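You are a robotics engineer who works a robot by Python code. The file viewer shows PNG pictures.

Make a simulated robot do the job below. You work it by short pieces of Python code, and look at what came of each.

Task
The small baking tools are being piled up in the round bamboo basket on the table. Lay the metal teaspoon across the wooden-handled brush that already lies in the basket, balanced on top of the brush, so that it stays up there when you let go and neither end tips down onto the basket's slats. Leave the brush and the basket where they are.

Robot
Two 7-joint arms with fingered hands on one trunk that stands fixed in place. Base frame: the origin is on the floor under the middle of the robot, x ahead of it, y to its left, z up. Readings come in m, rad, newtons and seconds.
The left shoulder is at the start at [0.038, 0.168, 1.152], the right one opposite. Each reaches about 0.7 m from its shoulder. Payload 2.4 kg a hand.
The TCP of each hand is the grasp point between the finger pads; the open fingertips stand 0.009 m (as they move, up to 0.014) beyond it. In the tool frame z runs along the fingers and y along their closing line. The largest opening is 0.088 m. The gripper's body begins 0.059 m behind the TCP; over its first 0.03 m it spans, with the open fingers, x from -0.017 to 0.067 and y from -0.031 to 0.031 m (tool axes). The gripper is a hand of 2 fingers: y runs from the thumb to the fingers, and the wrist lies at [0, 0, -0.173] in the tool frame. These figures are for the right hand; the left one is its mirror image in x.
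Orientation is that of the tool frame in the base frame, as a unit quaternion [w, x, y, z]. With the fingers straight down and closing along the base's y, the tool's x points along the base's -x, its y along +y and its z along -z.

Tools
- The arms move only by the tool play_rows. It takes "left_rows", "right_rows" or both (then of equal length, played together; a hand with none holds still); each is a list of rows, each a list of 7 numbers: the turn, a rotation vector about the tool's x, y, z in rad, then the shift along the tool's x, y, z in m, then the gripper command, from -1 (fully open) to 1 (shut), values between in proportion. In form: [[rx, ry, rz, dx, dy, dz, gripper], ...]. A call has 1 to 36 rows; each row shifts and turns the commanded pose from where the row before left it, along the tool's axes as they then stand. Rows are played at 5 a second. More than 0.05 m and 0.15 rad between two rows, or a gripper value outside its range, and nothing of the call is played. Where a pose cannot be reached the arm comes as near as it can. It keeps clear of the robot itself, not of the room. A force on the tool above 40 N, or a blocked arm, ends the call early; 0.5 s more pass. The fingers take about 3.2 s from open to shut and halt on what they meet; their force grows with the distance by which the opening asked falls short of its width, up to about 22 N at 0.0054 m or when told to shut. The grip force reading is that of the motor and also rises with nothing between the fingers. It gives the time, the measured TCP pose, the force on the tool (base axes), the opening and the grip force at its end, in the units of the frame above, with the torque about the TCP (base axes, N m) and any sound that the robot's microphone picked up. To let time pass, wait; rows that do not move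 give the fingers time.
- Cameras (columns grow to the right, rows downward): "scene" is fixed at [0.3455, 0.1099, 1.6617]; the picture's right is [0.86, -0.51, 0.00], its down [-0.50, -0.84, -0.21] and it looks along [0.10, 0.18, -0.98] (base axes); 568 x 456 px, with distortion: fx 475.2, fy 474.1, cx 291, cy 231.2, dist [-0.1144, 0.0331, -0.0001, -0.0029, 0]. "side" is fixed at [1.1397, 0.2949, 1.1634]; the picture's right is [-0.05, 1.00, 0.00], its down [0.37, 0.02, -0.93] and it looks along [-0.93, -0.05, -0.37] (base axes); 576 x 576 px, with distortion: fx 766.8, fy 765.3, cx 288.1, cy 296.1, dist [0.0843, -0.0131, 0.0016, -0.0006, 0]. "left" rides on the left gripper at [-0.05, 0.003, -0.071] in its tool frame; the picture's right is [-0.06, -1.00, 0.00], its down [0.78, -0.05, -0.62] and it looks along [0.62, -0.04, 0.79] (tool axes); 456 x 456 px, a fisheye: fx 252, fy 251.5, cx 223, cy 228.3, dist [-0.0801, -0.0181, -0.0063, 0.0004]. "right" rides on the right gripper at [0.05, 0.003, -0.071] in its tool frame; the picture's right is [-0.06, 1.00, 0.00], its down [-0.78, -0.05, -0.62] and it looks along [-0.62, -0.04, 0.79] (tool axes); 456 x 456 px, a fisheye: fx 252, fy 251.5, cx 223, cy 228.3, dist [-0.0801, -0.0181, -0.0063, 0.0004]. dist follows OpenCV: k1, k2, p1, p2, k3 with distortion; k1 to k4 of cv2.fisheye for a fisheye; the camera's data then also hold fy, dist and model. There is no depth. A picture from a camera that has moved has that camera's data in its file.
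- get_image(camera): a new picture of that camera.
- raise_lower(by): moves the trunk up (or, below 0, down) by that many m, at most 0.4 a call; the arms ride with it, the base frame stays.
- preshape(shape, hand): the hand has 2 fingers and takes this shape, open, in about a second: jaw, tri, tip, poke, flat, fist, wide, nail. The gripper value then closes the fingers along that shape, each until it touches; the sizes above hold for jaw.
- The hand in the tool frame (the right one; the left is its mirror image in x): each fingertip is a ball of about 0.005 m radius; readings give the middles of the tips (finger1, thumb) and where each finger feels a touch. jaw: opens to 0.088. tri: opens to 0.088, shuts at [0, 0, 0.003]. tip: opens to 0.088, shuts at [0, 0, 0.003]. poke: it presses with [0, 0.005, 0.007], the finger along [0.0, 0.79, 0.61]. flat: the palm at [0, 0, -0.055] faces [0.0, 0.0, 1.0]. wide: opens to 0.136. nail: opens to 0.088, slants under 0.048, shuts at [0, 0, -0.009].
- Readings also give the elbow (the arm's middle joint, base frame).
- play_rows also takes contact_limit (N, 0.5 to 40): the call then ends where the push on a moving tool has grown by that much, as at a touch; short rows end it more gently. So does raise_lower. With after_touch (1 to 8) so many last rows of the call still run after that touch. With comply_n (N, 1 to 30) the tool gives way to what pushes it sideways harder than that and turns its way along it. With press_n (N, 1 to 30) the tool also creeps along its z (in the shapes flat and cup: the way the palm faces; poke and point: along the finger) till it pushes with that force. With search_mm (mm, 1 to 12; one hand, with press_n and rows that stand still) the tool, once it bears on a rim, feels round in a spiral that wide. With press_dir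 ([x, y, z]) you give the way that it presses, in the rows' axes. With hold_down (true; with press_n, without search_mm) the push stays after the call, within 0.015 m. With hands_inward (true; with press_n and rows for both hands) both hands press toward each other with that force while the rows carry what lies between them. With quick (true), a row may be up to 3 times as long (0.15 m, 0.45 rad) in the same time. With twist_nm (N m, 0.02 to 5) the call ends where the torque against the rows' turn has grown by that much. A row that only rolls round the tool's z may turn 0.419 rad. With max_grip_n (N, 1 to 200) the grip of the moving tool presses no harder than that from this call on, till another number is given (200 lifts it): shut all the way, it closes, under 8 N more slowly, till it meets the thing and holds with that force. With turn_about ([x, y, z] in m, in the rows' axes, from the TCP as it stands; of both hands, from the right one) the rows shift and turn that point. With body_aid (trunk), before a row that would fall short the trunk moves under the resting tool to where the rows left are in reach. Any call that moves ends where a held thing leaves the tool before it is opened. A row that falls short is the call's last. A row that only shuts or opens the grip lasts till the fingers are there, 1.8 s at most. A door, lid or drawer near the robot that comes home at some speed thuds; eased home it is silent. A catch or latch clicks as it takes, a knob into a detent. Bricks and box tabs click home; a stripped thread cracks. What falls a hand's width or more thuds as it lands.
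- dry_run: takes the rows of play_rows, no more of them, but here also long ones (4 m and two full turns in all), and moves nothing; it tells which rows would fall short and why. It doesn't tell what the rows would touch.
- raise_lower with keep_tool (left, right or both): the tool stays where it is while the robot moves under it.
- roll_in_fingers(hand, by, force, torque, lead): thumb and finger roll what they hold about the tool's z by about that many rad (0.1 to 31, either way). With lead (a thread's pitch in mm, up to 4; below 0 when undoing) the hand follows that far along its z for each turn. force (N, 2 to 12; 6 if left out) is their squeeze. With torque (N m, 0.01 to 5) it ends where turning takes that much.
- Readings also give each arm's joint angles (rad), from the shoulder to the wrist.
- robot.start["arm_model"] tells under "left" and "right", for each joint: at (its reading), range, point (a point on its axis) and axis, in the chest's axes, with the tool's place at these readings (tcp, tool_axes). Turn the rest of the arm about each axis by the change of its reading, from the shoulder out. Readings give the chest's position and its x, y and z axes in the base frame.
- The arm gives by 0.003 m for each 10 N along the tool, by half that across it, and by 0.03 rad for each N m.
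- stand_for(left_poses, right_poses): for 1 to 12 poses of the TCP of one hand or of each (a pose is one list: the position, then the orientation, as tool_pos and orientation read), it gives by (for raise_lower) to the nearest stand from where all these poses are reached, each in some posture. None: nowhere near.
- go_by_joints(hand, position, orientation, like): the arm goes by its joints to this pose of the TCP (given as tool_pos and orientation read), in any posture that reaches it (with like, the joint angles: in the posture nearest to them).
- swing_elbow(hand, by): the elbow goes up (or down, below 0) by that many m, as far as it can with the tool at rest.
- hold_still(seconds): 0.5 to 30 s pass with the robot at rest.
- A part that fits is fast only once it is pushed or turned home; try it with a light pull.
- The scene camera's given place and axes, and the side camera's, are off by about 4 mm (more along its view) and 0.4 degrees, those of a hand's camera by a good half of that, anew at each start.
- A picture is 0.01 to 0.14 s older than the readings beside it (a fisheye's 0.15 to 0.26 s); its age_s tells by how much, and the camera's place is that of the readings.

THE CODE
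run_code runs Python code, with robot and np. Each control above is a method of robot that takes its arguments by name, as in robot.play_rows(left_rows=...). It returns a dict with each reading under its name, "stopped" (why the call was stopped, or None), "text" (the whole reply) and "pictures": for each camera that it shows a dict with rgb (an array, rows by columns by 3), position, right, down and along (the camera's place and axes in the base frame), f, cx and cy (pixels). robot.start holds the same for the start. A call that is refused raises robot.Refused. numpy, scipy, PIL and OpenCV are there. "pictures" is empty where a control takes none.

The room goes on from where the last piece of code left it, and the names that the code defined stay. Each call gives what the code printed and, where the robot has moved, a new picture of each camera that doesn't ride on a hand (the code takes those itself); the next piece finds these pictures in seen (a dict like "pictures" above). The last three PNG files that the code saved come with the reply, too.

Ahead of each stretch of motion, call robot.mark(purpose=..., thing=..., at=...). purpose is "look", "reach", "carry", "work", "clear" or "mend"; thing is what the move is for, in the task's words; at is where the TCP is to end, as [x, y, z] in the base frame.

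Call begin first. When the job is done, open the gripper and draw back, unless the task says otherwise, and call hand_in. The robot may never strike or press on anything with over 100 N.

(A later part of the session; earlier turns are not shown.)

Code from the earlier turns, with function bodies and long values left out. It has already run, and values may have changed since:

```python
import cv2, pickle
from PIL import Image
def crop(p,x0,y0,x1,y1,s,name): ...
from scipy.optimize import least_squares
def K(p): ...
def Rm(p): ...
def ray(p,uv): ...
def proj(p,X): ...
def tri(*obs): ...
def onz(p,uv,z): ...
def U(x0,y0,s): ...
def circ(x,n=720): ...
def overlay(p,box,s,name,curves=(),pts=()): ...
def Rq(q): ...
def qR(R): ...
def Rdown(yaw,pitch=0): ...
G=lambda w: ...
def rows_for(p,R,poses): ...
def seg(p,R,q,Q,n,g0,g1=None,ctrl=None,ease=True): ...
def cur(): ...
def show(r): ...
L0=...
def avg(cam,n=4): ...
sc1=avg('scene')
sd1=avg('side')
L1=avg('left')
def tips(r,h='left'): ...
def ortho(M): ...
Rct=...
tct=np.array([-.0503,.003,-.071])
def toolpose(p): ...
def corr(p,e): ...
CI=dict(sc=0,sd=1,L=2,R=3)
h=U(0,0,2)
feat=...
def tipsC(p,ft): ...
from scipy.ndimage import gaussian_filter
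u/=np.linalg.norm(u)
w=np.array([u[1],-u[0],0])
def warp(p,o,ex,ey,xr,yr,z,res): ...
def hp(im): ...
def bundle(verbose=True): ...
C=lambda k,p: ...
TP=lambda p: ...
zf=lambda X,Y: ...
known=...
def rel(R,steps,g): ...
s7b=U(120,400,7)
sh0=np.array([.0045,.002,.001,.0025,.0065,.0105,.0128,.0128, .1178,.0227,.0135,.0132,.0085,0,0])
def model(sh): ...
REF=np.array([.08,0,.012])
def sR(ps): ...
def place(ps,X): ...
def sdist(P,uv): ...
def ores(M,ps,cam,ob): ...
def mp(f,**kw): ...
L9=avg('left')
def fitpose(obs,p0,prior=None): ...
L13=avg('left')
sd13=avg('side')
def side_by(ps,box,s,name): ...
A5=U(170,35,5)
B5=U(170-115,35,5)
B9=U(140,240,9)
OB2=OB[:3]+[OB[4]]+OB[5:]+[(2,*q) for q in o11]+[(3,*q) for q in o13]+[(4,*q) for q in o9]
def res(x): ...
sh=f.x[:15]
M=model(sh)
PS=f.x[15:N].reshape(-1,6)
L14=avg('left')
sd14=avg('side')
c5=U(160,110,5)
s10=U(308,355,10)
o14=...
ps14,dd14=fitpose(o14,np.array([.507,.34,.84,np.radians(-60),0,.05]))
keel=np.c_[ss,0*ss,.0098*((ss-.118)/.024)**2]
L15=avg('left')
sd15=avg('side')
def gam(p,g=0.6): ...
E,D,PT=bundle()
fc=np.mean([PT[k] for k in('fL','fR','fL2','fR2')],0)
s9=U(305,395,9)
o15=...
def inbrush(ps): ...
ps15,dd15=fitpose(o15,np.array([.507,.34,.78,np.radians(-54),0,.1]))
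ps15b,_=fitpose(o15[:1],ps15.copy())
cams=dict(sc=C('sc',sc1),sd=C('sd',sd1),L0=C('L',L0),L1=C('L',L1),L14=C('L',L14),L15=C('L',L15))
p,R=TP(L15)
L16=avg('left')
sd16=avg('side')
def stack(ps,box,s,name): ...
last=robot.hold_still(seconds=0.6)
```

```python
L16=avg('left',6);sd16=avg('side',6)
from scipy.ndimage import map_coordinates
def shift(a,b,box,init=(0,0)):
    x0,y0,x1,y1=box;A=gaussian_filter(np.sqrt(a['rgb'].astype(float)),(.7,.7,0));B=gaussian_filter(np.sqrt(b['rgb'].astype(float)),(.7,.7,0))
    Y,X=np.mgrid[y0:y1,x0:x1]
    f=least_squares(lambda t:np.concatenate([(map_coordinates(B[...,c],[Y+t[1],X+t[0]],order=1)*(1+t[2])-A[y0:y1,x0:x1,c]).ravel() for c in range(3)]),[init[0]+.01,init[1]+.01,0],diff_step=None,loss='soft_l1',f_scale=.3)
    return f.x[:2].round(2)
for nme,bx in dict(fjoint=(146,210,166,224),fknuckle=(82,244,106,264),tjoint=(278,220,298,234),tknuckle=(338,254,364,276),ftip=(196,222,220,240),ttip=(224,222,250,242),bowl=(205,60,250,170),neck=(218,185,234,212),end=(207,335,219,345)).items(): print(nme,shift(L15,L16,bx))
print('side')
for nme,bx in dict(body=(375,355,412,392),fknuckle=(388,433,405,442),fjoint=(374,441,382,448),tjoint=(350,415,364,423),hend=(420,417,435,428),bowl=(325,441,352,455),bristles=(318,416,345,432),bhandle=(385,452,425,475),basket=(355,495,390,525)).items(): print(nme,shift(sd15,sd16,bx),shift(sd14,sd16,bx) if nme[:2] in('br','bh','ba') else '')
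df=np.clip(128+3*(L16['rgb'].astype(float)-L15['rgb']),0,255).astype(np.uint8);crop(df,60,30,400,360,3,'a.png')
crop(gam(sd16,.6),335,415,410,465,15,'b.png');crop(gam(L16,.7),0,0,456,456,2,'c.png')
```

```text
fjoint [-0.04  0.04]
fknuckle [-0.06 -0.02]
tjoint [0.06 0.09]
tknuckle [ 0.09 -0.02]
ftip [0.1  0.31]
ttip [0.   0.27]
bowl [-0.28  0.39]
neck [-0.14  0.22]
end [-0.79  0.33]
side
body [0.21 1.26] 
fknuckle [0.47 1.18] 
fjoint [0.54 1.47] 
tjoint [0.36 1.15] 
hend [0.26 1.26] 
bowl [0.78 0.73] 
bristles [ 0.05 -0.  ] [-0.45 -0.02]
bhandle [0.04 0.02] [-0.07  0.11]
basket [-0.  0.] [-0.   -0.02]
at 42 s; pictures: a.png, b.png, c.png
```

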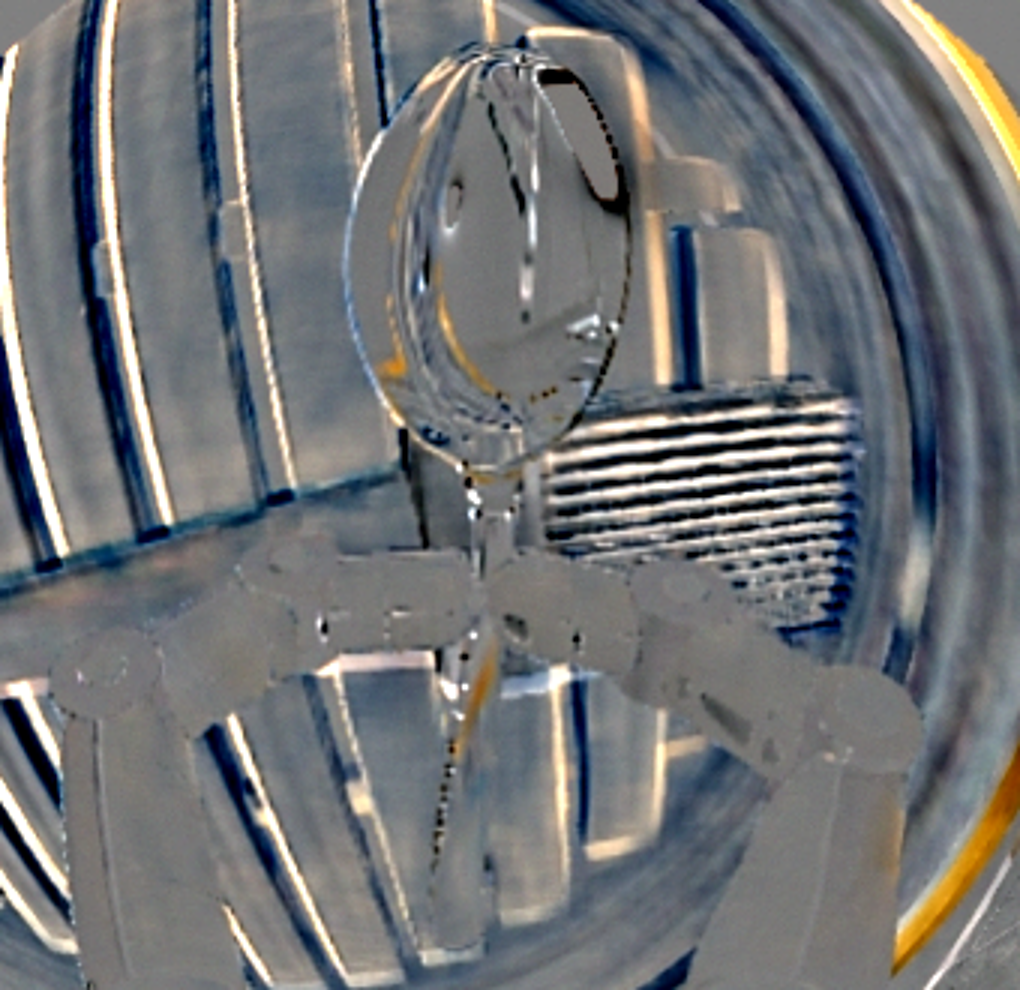

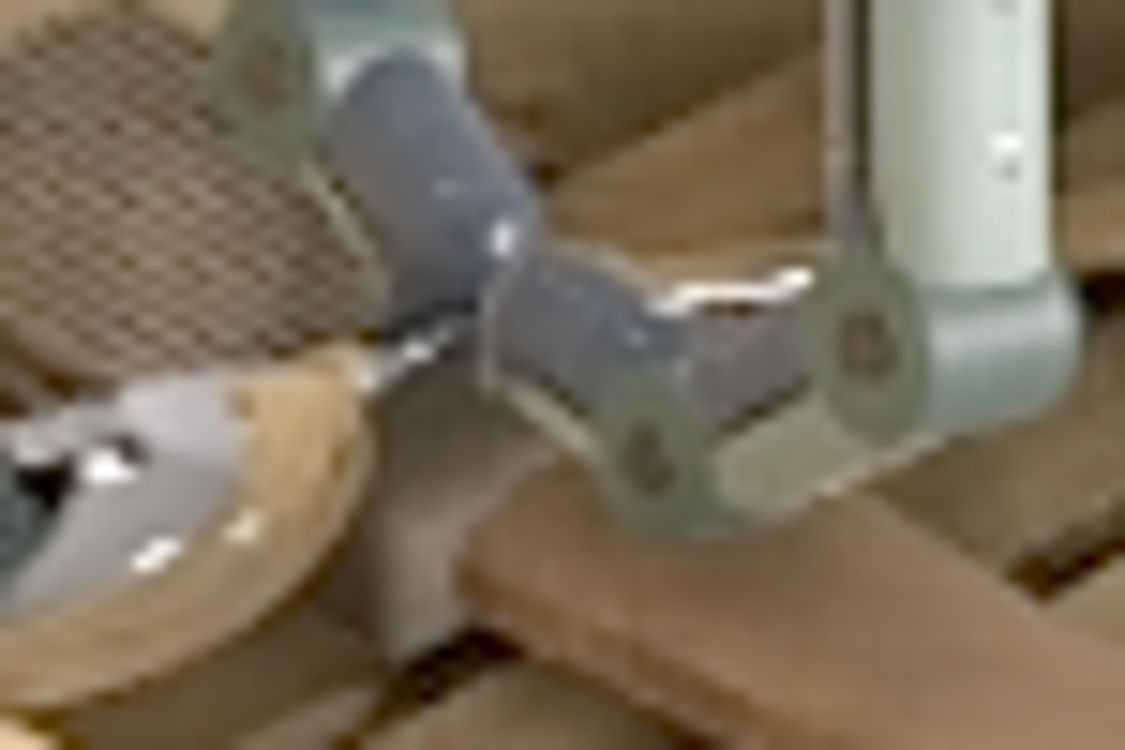

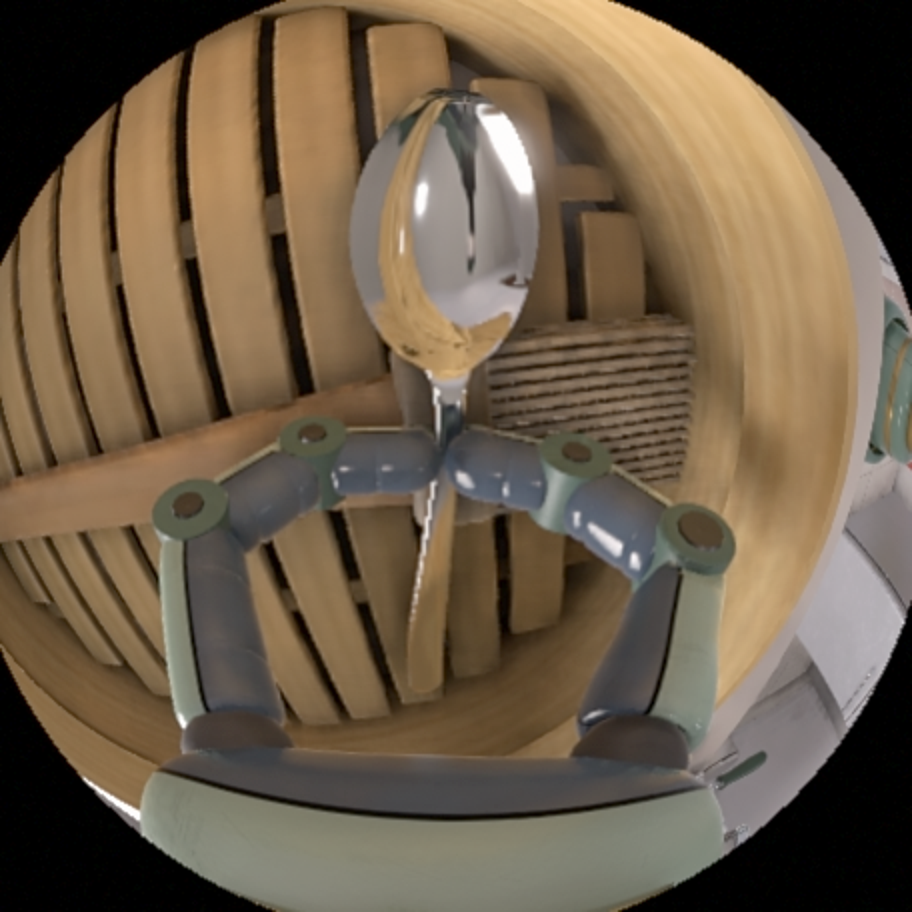

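```python
crop(gam(L16,.7),170,35,285,215,5,'a.png');crop(gam(L16,.7),160,110,360,365,4,'b.png');crop(gam(sd16,.7),305,395,445,475,9,'c.png')
```

```text
at 42 s; pictures: a.png, b.png, c.png
```

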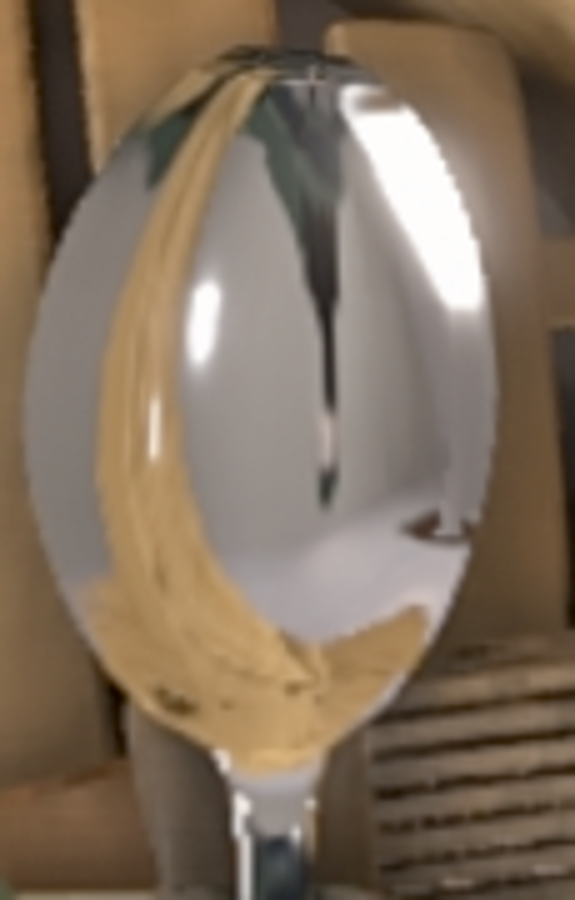

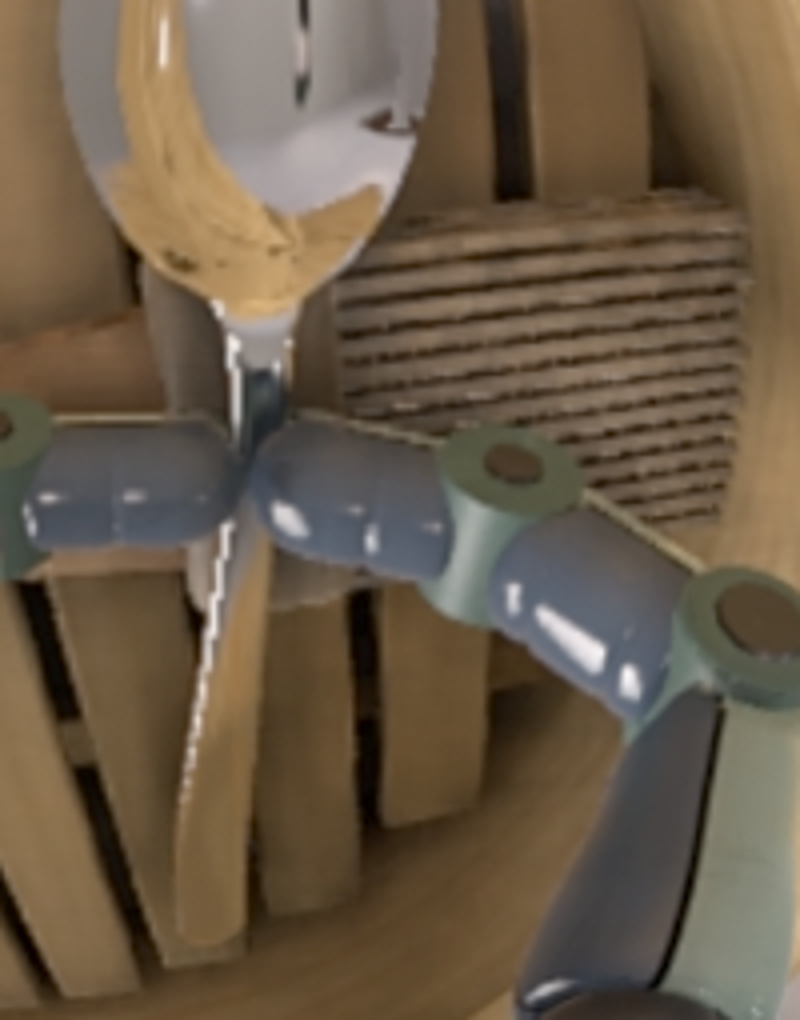

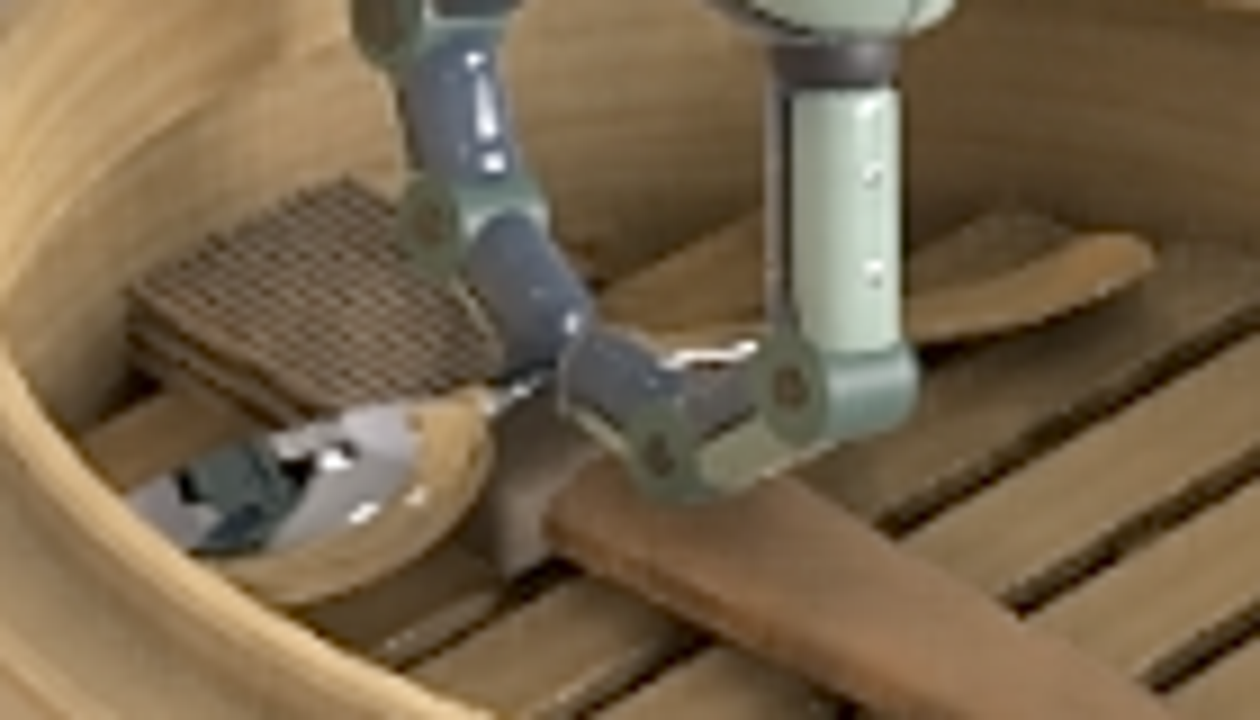

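```python
c4=U(160,110,4)
feat['fL'].append(('L',L16,c4(197,606)));feat['fR'].append(('L',L16,c4(142,264)));feat['bR'].append(('L',L16,c4(746,212)));feat['bL'].append(('L',L16,c4(718,518)))
feat['s1'].append(('L',L16,h(367,29)));feat['s2'].append(('L',L16,h(276,14)))
feat['s3']=[('L',L15,c5(470,1008)),('L',L16,c4(384,826))]
o16=[('L',L16,{**mp(A5,rim=[(250,45),(352,57),(185,85),(123,148),(72,228),(36,330),(23,430),(42,540),(82,637),(136,703),(196,741),(408,103),(456,180),(485,270),(497,370),(494,460),(470,560),(436,645),(396,697),(350,738)],neck=[(274,756)],cl=[(275,860)]),**mp(c4,cl=[(241,600),(231,680),(220,760),(212,830),(212,900)],end=[(211,946)])}),
('sd',sd16,mp(s9,rim=[(137,487),(207,452),(287,425),(377,402),(227,562),(307,559),(387,529),(452,487),(487,442)],cl=[(710,345),(940,316),(1020,300),(1092,267)],end=[(1153,250)]))]
def fproj(pos,Mx,p,X):
    c=(np.atleast_2d(X)-pos)@Mx;x=c[:,0]/c[:,2];y=c[:,1]/c[:,2];r2=x*x+y*y;k=p['dist']
    if p['model']=='fisheye':
        r=np.sqrt(r2)+1e-12;t=np.arctan(r);t2=t*t;s=t*(1+t2*(k[0]+t2*(k[1]+t2*(k[2]+t2*k[3]))))/r;xd,yd=x*s,y*s
    else:
        s=1+r2*(k[0]+r2*k[1]);xd=x*s+2*k[2]*x*y+k[3]*(r2+2*x*x);yd=y*s+k[2]*(r2+2*y*y)+2*k[3]*x*y
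    return np.c_[p['f']*xd+p['cx'],p['fy']*yd+p['cy']]
def fsd(P,uv):
    A=P[:-1];B=P[1:]-A;Qd=uv[:,None]-A;t=np.clip((Qd*B).sum(2)/(B*B).sum(1),0,1);dv=Qd-B*t[...,None];i=(dv*dv).sum(2).argmin(1);dv=dv[np.arange(len(uv)),i];B=B[i]
    return (B[:,0]*dv[:,1]-B[:,1]*dv[:,0])/np.linalg.norm(B,axis=1)
OB3=OB2+[(5,*q) for q in o14]+[(6,*q) for q in o16]
capsL=[h(312,433),h(188,504),h(576,452),h(702,531)]
caps=[(L13,sd13,[s7b(614,557),s7b(720,418),s7b(294,566),s7b(163,450)]),(L14,sd14,[s10(720,255),s10(853,152),s10(482,22),U(270,300,5)(411,170)]),(L16,sd16,[s9(658,453),s9(788,386),s9(431,222),None])]
def joint(OB3,PS0,stale=()):
    pics={}
    for n in feat:
        for k,p,_ in feat[n]: pics[id(p)]=(k,p)
    for _,k,p,_ in OB3: pics[id(p)]=(k,p)
    for k,p,_,hp_,_ in known: pics[id(p)]=(k,p)
    O={i:ortho(Rm(p)) for i,(k,p) in pics.items()};hid=[i for i,(k,p) in pics.items() if k in'LR'];names=list(feat);NS=len(PS0)
    cap0=np.array([[-.007,.02,-.014],[-.007,.036,-.028],[-.007,-.02,-.014],[-.007,-.036,-.028]])
    parts=[E.ravel(),np.concatenate([D.get(i,np.zeros(6)) for i in hid]),np.concatenate([PT[n] if n in PT else onz(C(*feat[n][0][:2]),feat[n][0][2],.757) for n in names]),sh,np.ravel(PS0),cap0.ravel()]
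    ix=np.cumsum([len(q) for q in parts])[:-1]
    sig=np.array([[.003,.003,.006]+[.005]*3]*2+[[.0017,.0017,.003]+[.003]*3]*2)
    sD=np.array([[.002 if any(i==id(q) for q in stale) else .001]*3+[.002]*3 for i in hid]);RC=Rct.as_matrix()
    OBn=[(st,id(p),p,{k_:np.array(v,float) for k_,v in ob.items()}) for st,k,p,ob in OB3]
    def res(x):
        E_,D_,X_,sh_,PS_,cp=np.split(x,ix);E_=E_.reshape(4,6);D_=D_.reshape(-1,6);X_=X_.reshape(-1,3);PS_=PS_.reshape(-1,6);cp=cp.reshape(4,3)
        cam={};tool={}
        for i,(k,p) in pics.items():
            d_=D_[hid.index(i)] if k in'LR' else np.zeros(6);e_=E_[CI[k]]+d_
            cam[i]=(p['position']+O[i]@e_[:3],O[i]@cv2.Rodrigues(e_[3:])[0],p)
            if k=='L': Rt=O[i]@cv2.Rodrigues(d_[3:].copy())[0]@RC.T;tool[i]=(p['position']+O[i]@d_[:3]-Rt@tct,Rt)
        o=[(E_/sig).ravel(),(D_/sD).ravel(),(sh_-sh0)/np.r_[[.003]*13,.02,.003],[(sh_[2]-.001)/1e-4,(sh_[7]-sh_[11])/.0005,PS_[0,4]/.008,PS_[2,4]/.002,PS_[4,4]/.002,(PS_[2,2]-PS_[4,2])/.0003,(PS_[0,2]-PS_[4,2])/.0007],((cp-cap0)/.004).ravel()]
        for j,n in enumerate(names):
            for k,p,uv in feat[n]: o.append((fproj(*cam[id(p)],X_[j])[0]-uv)/.8)
        for k,p,uv,hq,xt in known: t,Rt=tool[id(hq)];o.append((fproj(*cam[id(p)],t+Rt@xt)[0]-uv)/1.5)
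        for a_,b_,uvs in caps:
            t,Rt=tool[id(a_)];X=t+cp@Rt.T;o.append(((fproj(*cam[id(a_)],X)-capsL)/.7).ravel());P=fproj(*cam[id(b_)],X)
            for q,uv in zip(P,uvs):
                if uv is not None: o.append((q-uv)/.35)
        M_=model(sh_);RS=[sR(q).as_matrix() for q in PS_]
        for st,i,p,ob in OBn:
            for k_,uv in ob.items():
                P=fproj(*cam[i],(M_[k_]-REF)@RS[st].T+PS_[st,:3]);o.append((P[0]-uv[0])/(.6 if k_=='end' else 1.2) if k_ in('end','neck') else fsd(P,uv)/.6)
        return np.concatenate(o)
    x0=np.concatenate(parts);xs=np.full(len(x0),.002);xs[ix[3]:ix[4]]=([.002]*3+[.03]*3)*NS
    f=least_squares(res,x0,x_scale=xs,loss='soft_l1',max_nfev=12)
    E_,D_,X_,sh_,PS_,cp=np.split(f.x,ix);print('rms',np.sqrt(np.mean(f.fun**2)),f.cost)
    return E_.reshape(4,6),dict(zip(hid,D_.reshape(-1,6))),dict(zip(names,X_.reshape(-1,3))),sh_,PS_.reshape(-1,6),cp.reshape(4,3)
E,D,PT,sh,PS3,cp=joint(OB3,np.vstack([PS,ps14,ps15-[0,0,.0015,0,0,0]]),stale=(L15,L9,L14))
M=model(sh);fc=np.mean([PT[k] for k in('fL','fR','fL2','fR2')],0)
print((E*1000).round(1));print((sh*1000).round(1));print('fc',fc,[PT[k].round(4) for k in('s1','s2','s3','bL','bR')]);print(cp.round(4))
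for ps in PS3: print(ps[:3].round(4),np.degrees(ps[3:]).round(1))
inbrush(PS3[6]);print(TP(L16)[0])
overlay(C('sd',sd16),(305,395,445,475),9,'b.png',[place(PS3[6],M['rim']),place(PS3[6],M['cl']),place(PS3[6],keel),[PT[k] for k in('fL','fR','fR2','bR','bL','fL2','fL')]])
overlay(C('sd',sd14),(308,355,448,405),10,'a.png',[place(PS3[5],M['rim']),place(PS3[5],M['cl']),place(PS3[5],keel)])
```

```text
rms 0.7673876514724816 132.69742139118313
[[ 1.6 -1.4 -3.4  6.2  4.7  8.1]
 [ 0.8 -0.5  2.6  2.1 -0.2  2.9]
 [ 1.3  1.1  1.6  1.5 -1.4  0.3]
 [ 0.6  0.8 -1.4 -1.   0.4 -0.8]]
[  1.9   1.8   1.    2.5   6.5  10.3  13.3  12.4 117.4  22.6  14.2  11.5
  10.1 -11.1  -2.4]
fc [0.50867417 0.3383996  0.76884126] [array([0.5707, 0.2811, 0.7505]), array([0.5913, 0.2863, 0.7536]), array([0.4514, 0.3769, 0.7572]), array([0.461 , 0.3159, 0.7691]), array([0.4844, 0.2917, 0.768 ])]
[[-0.0054  0.019  -0.0112]
 [-0.0064  0.0335 -0.0294]
 [-0.006  -0.02   -0.0134]
 [-0.0059 -0.0356 -0.0295]]
[0.5709 0.1713 0.7516] [10.  -0.6 13. ]
[0.5719 0.1682 0.7536] [11.2 -0.3 21.6]
[0.5718 0.1751 0.7536] [ 9.3  0.  -2.2]
[0.5708 0.1748 0.7619] [ 8.9 -2.   6.3]
[0.571  0.175  0.7531] [8.9 0.  0.7]
[0.5061 0.3396 0.8396] [-59.3   0.    8.6]
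[0.5088 0.3386 0.7758] [-53.4   1.3   8.8]
ref [-0.1  0.2  7. ]
neck [14.5 -1.7  6.8]
h61 [-18.7   3.4   2.3]
low [-62.   10.5  -6.3]
bowl [38.1 -3.1 -4.1]
[0.51099834 0.33659027 0.76878983]
at 42 s; pictures: b.png, a.png
```

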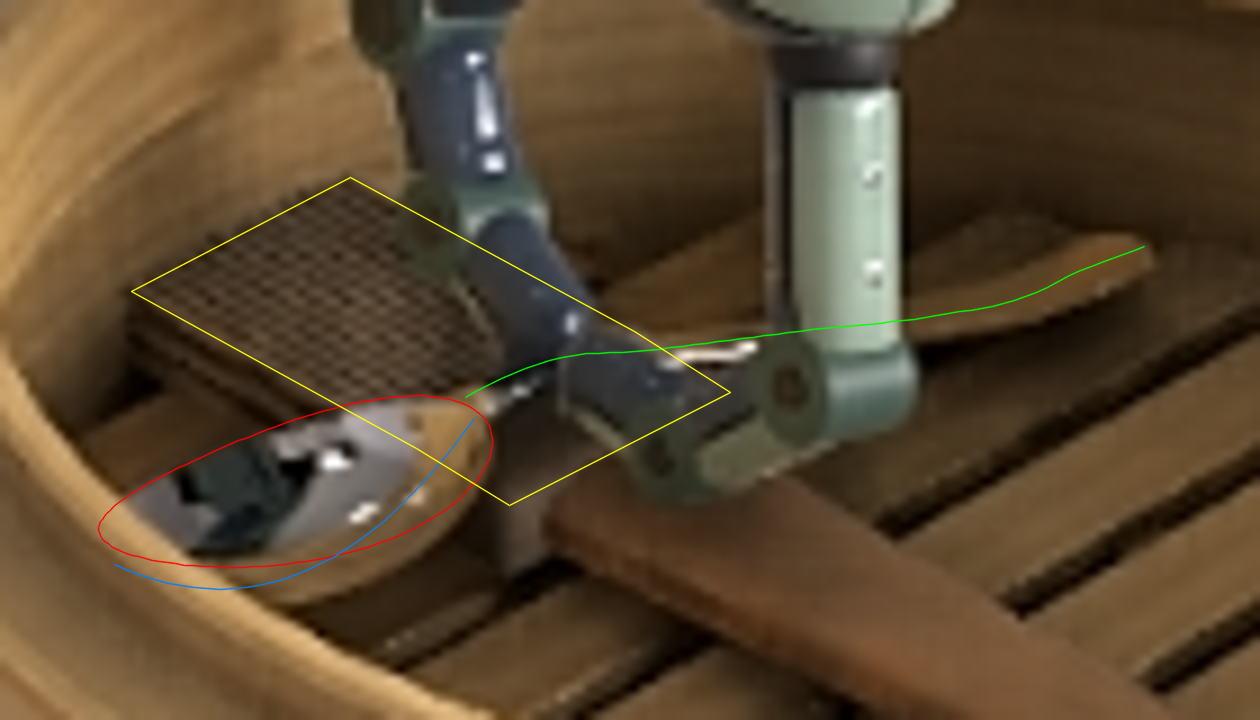

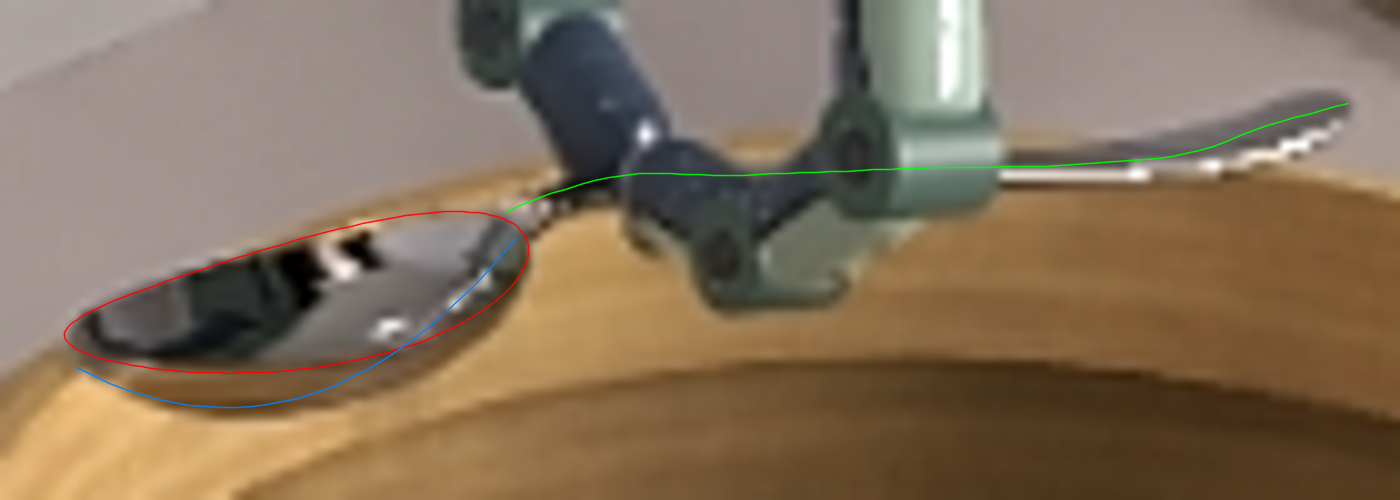

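```python
p,R=TP(L16)
robot.mark(purpose='carry',thing='metal teaspoon',at=[0.5119,0.3357,0.768])
last=robot.play_rows(left_rows=rel(R,[w*.0007+[0,0,-.0002],w*.0006+[0,0,-.0004],[0,0,-.0004],[0,0,0],[0,0,0],[0,0,0]],1));show(last);last17=last
L17=avg('left',6);sd17=avg('side',6);print(toolpose(L17)[0])
HB=dict(fjoint=(146,210,166,224),tjoint=(278,220,298,234),ftip=(196,222,220,240),ttip=(224,222,250,242),bowl=(205,60,250,170),neck=(218,185,234,212),slatend=(283,98,328,135),ferrule=(238,180,250,210))
SB=dict(body=(375,355,412,392),fknuckle=(388,433,405,442),fjoint=(374,441,382,448),tjoint=(350,415,364,423),hend=(420,417,435,428),bowl=(325,441,352,455),bristles=(318,416,345,432),bhandle=(385,452,425,475))
for nme,bx in HB.items(): print(nme,shift(L16,L17,bx))
for nme,bx in SB.items(): print('side',nme,shift(sd16,sd17,bx))
side_by([gam(L16,.7),gam(L17,.7)],(160,35,350,355),3,'a.png')
stack([gam(sd16,.7),gam(sd17,.7)],(305,405,445,470),8,'b.png')
```

```text
stopped None
time_s 43.2
left_tool_pos [0.5108, 0.3358, 0.7693]
left_orientation [0.048, 0.452, 0.885, -0.101]
left_contact_force [0.8, 0.3, 0.4]
left_mean force [0.64, -0.12, 0.7]
left_torque [0.03, 0.0, 0.03]
left_gripper_width 0.0015
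left_grip_force 4.7
left_shape nail
left_fingertips [[-0.0003, 0.0053, -0.0088], [0.0006, -0.0058, -0.0095]]
left_touch [[-0.0002, 0.0005, -0.0063], [0.0008, -0.0036, -0.0067]]
left_joint angles [1.342, 0.784, -0.785, 0.932, 1.269, -1.765, 0.651]
left_elbow [0.2611, 0.3451, 0.908]
left joints allow a turn about the tool's z of [3.665, -2.443]
chest position [0.0503, 0.0016, 0.9752]
[0.51251547 0.33593158 0.77018607]
fjoint [0.   0.02]
tjoint [0.07 0.  ]
ftip [ 0.09 -0.03]
ttip [0.04 0.  ]
bowl [ 0.06 -0.8 ]
neck [0.03 0.18]
slatend [-0.19  0.9 ]
ferrule [-1.17  1.47]
side body [-0.41  0.22]
side fknuckle [-0.45  0.29]
side fjoint [-0.51 -0.07]
side tjoint [-0.34  0.21]
side hend [-0.25 -0.39]
side bowl [-0.63  0.52]
side bristles [0.06 0.07]
side bhandle [ 0.   -0.01]
at 43 s; pictures: scene, side, a.png, b.png
```

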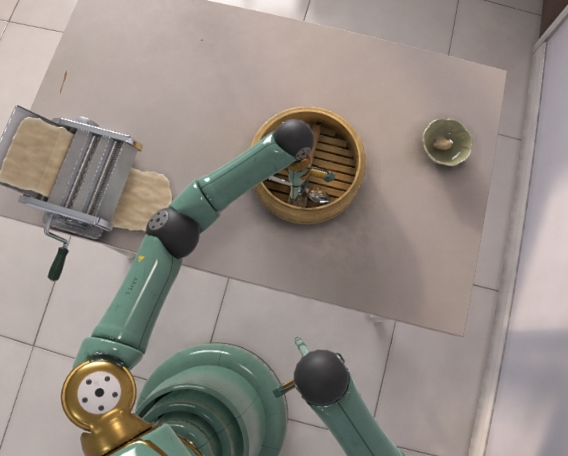

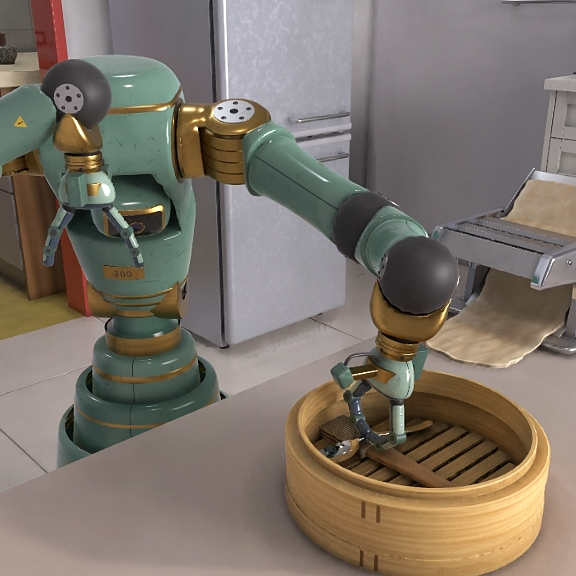

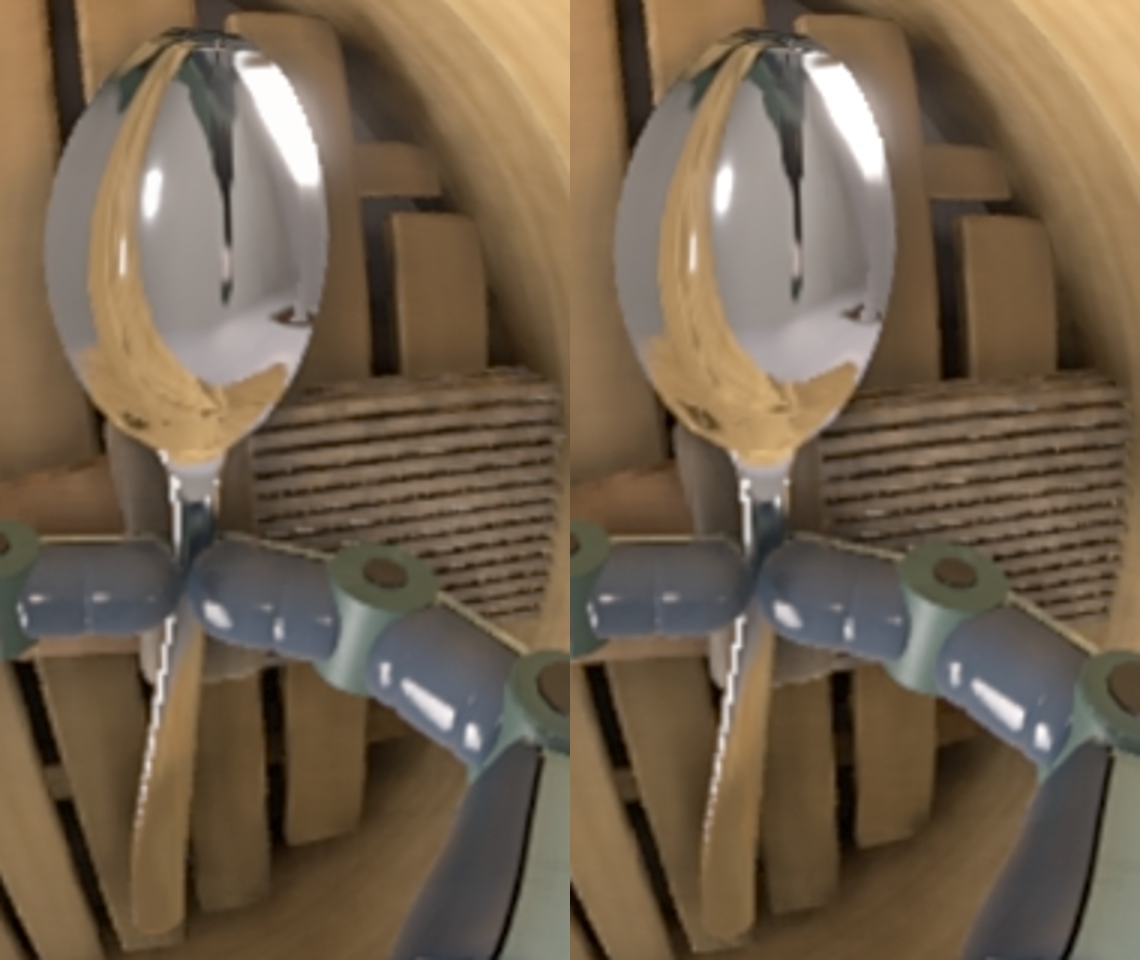

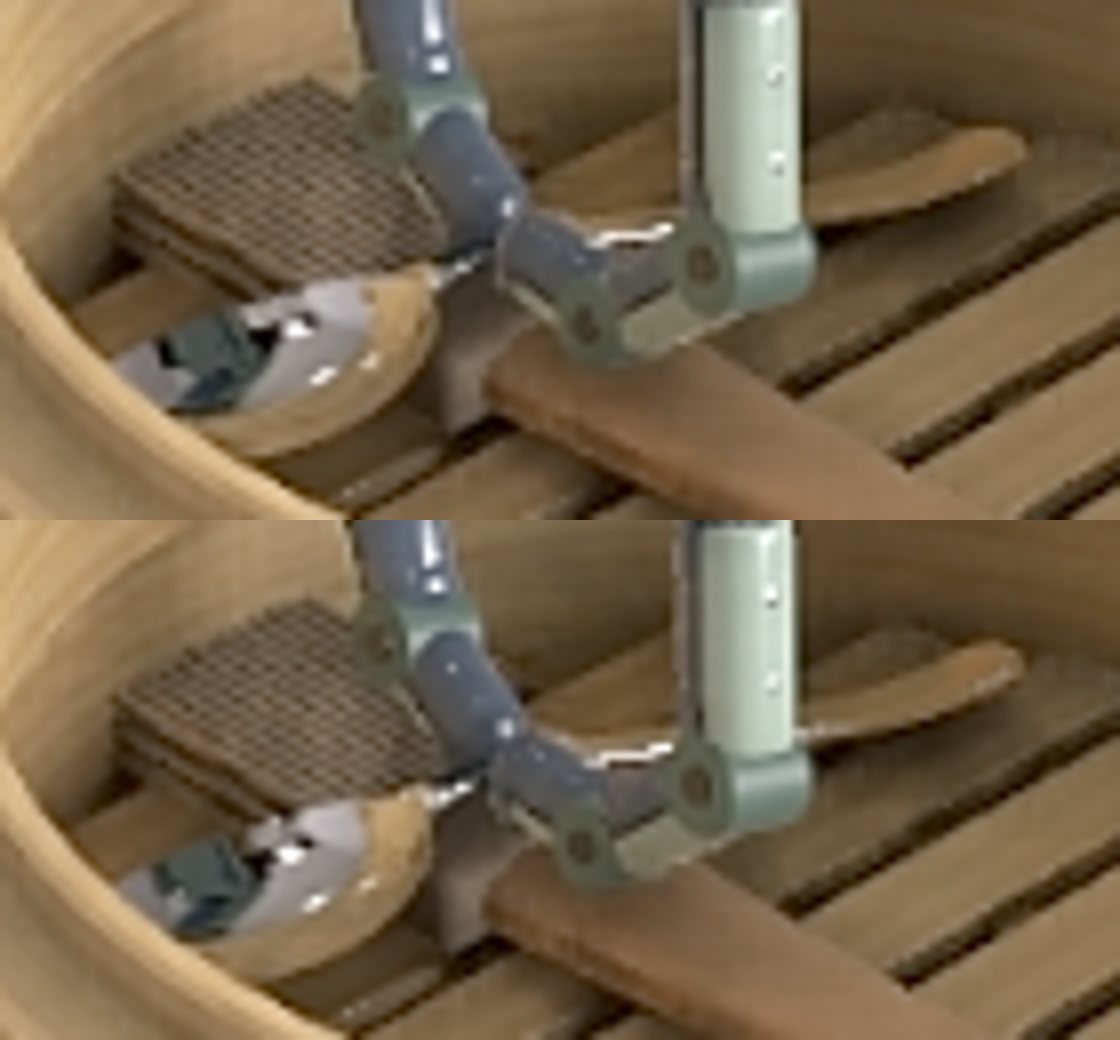

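```python
robot.mark(purpose='clear',thing='metal teaspoon',at=[0.511,0.336,0.769])
last=robot.play_rows(left_rows=[[0,0,0,0,0,0,G(0.0125)]]*4);show(last);last18=last
L18=avg('left',6);sd18=avg('side',6);print(toolpose(L18)[0])
for nme,bx in SB.items(): print('side',nme,shift(sd17,sd18,bx))
side_by([gam(L17,.7),gam(L18,.7)],(160,35,350,355),3,'a.png')
stack([gam(sd17,.7),gam(sd18,.7)],(305,405,445,470),8,'b.png')
```

```text
stopped None
time_s 44.8
left_tool_pos [0.5106, 0.336, 0.7691]
left_orientation [0.048, 0.452, 0.885, -0.101]
left_contact_force [-0.2, 1.0, -0.4]
left_mean force [0.18, -0.09, 0.23]
left_torque [-0.03, -0.02, 0.04]
left_gripper_width 0.0115
left_grip_force 0.0
left_shape nail
left_fingertips [[0.0001, 0.0112, -0.0078], [0.0006, -0.0118, -0.0095]]
left_joint angles [1.342, 0.784, -0.784, 0.932, 1.269, -1.765, 0.651]
left_elbow [0.2611, 0.3451, 0.908]
left joints allow a turn about the tool's z of [3.665, -2.443]
chest position [0.0502, 0.0017, 0.9752]
[0.5124207  0.33601717 0.7700798 ]
side body [0.09 0.09]
side fknuckle [3.73 0.55]
side fjoint [0.55 0.15]
side tjoint [-1.35  2.52]
side hend [10.61  2.51]
side bowl [1.68 0.63]
side bristles [0.21 0.03]
side bhandle [0.04 0.01]
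at 45 s; pictures: scene, side, a.png, b.png
```

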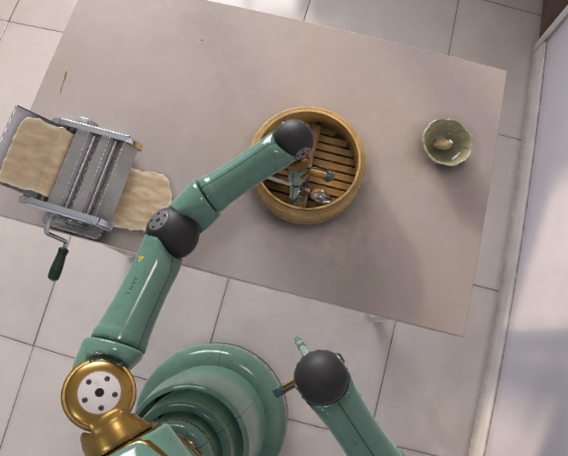

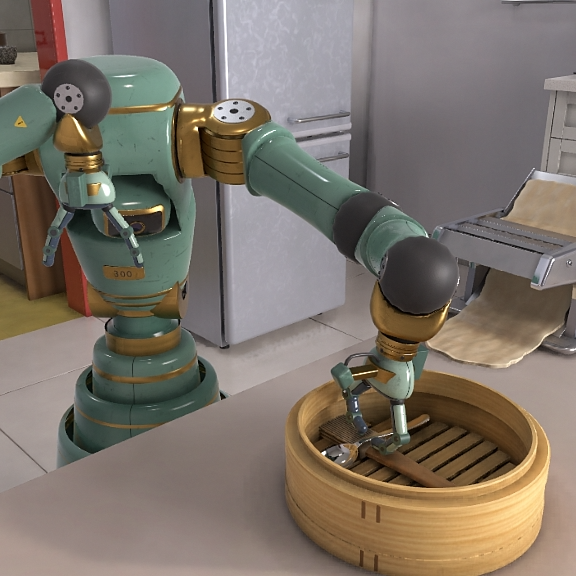

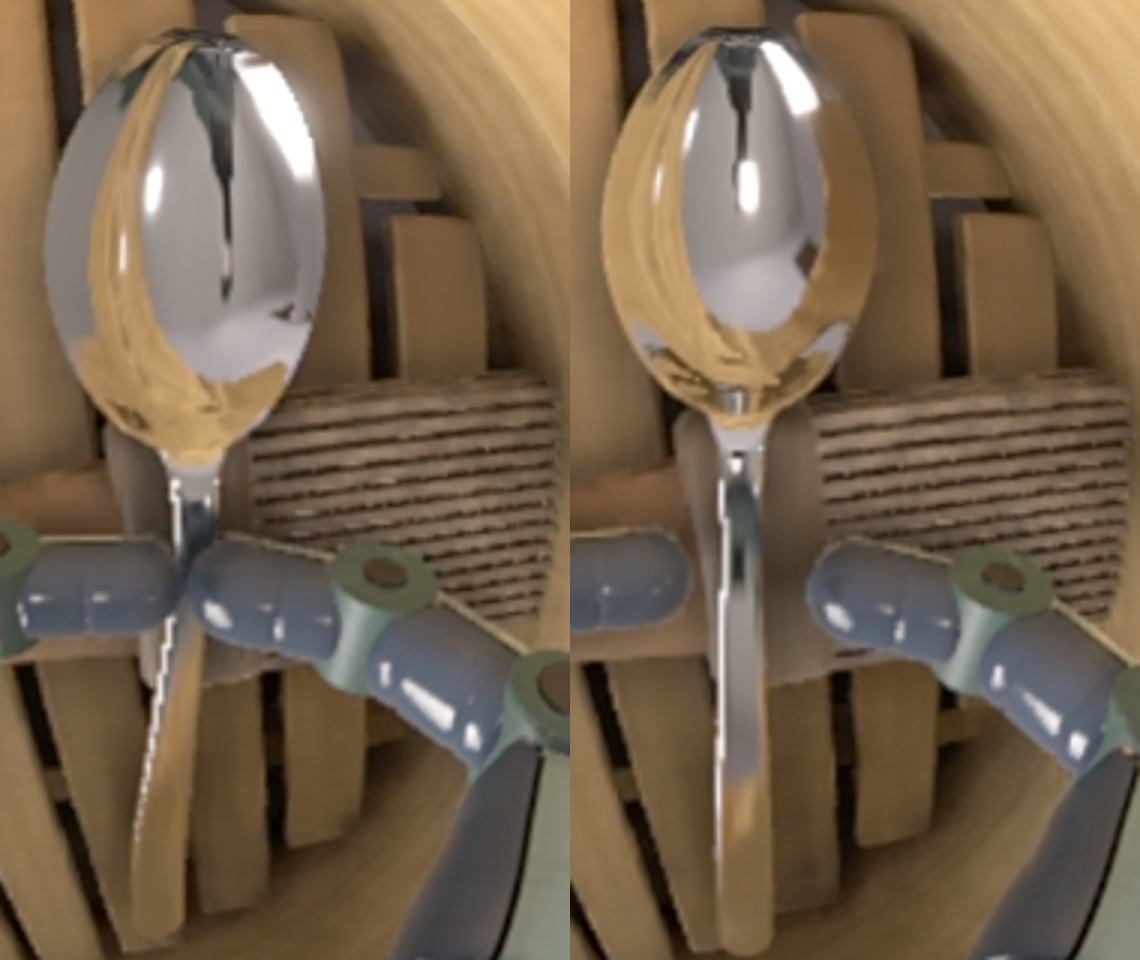

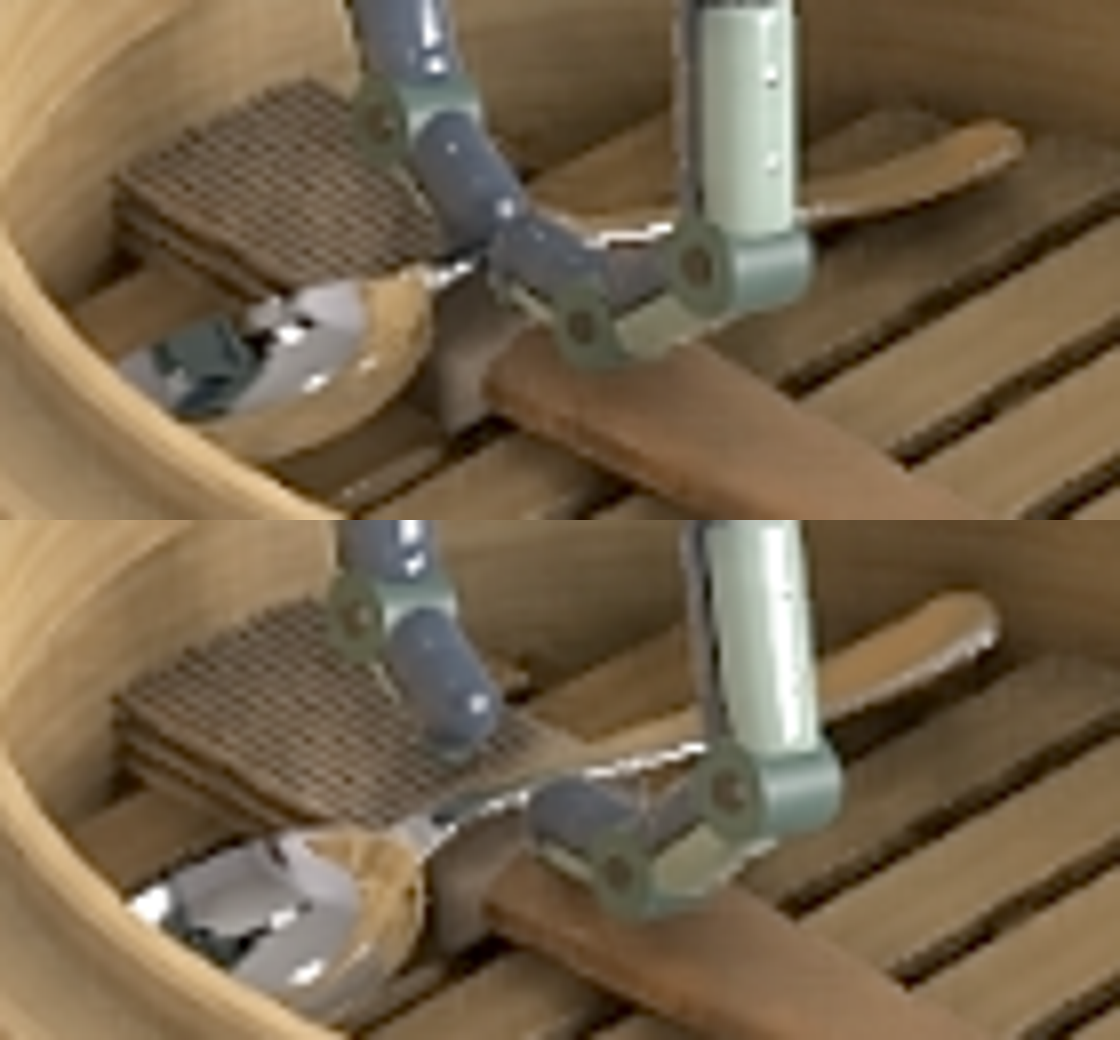

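```python
last=robot.hold_still(seconds=1.0);last19=last
L19=avg('left',6);sd19=avg('side',6);sc19=avg('scene',6)
print(shift(L18,L19,(200,60,240,170)),shift(sd18,sd19,(415,412,432,425)))
crop(gam(L19,.7),160,35,275,215,5,'a.png');crop(gam(L19,.7),160,110,360,365,4,'b.png');crop(gam(sd19,.7),305,395,445,475,9,'c.png')
```

```text
[-0.03  0.2 ] [-0.01  0.  ]
at 46 s; pictures: scene, side, a.png, b.png, c.png
```

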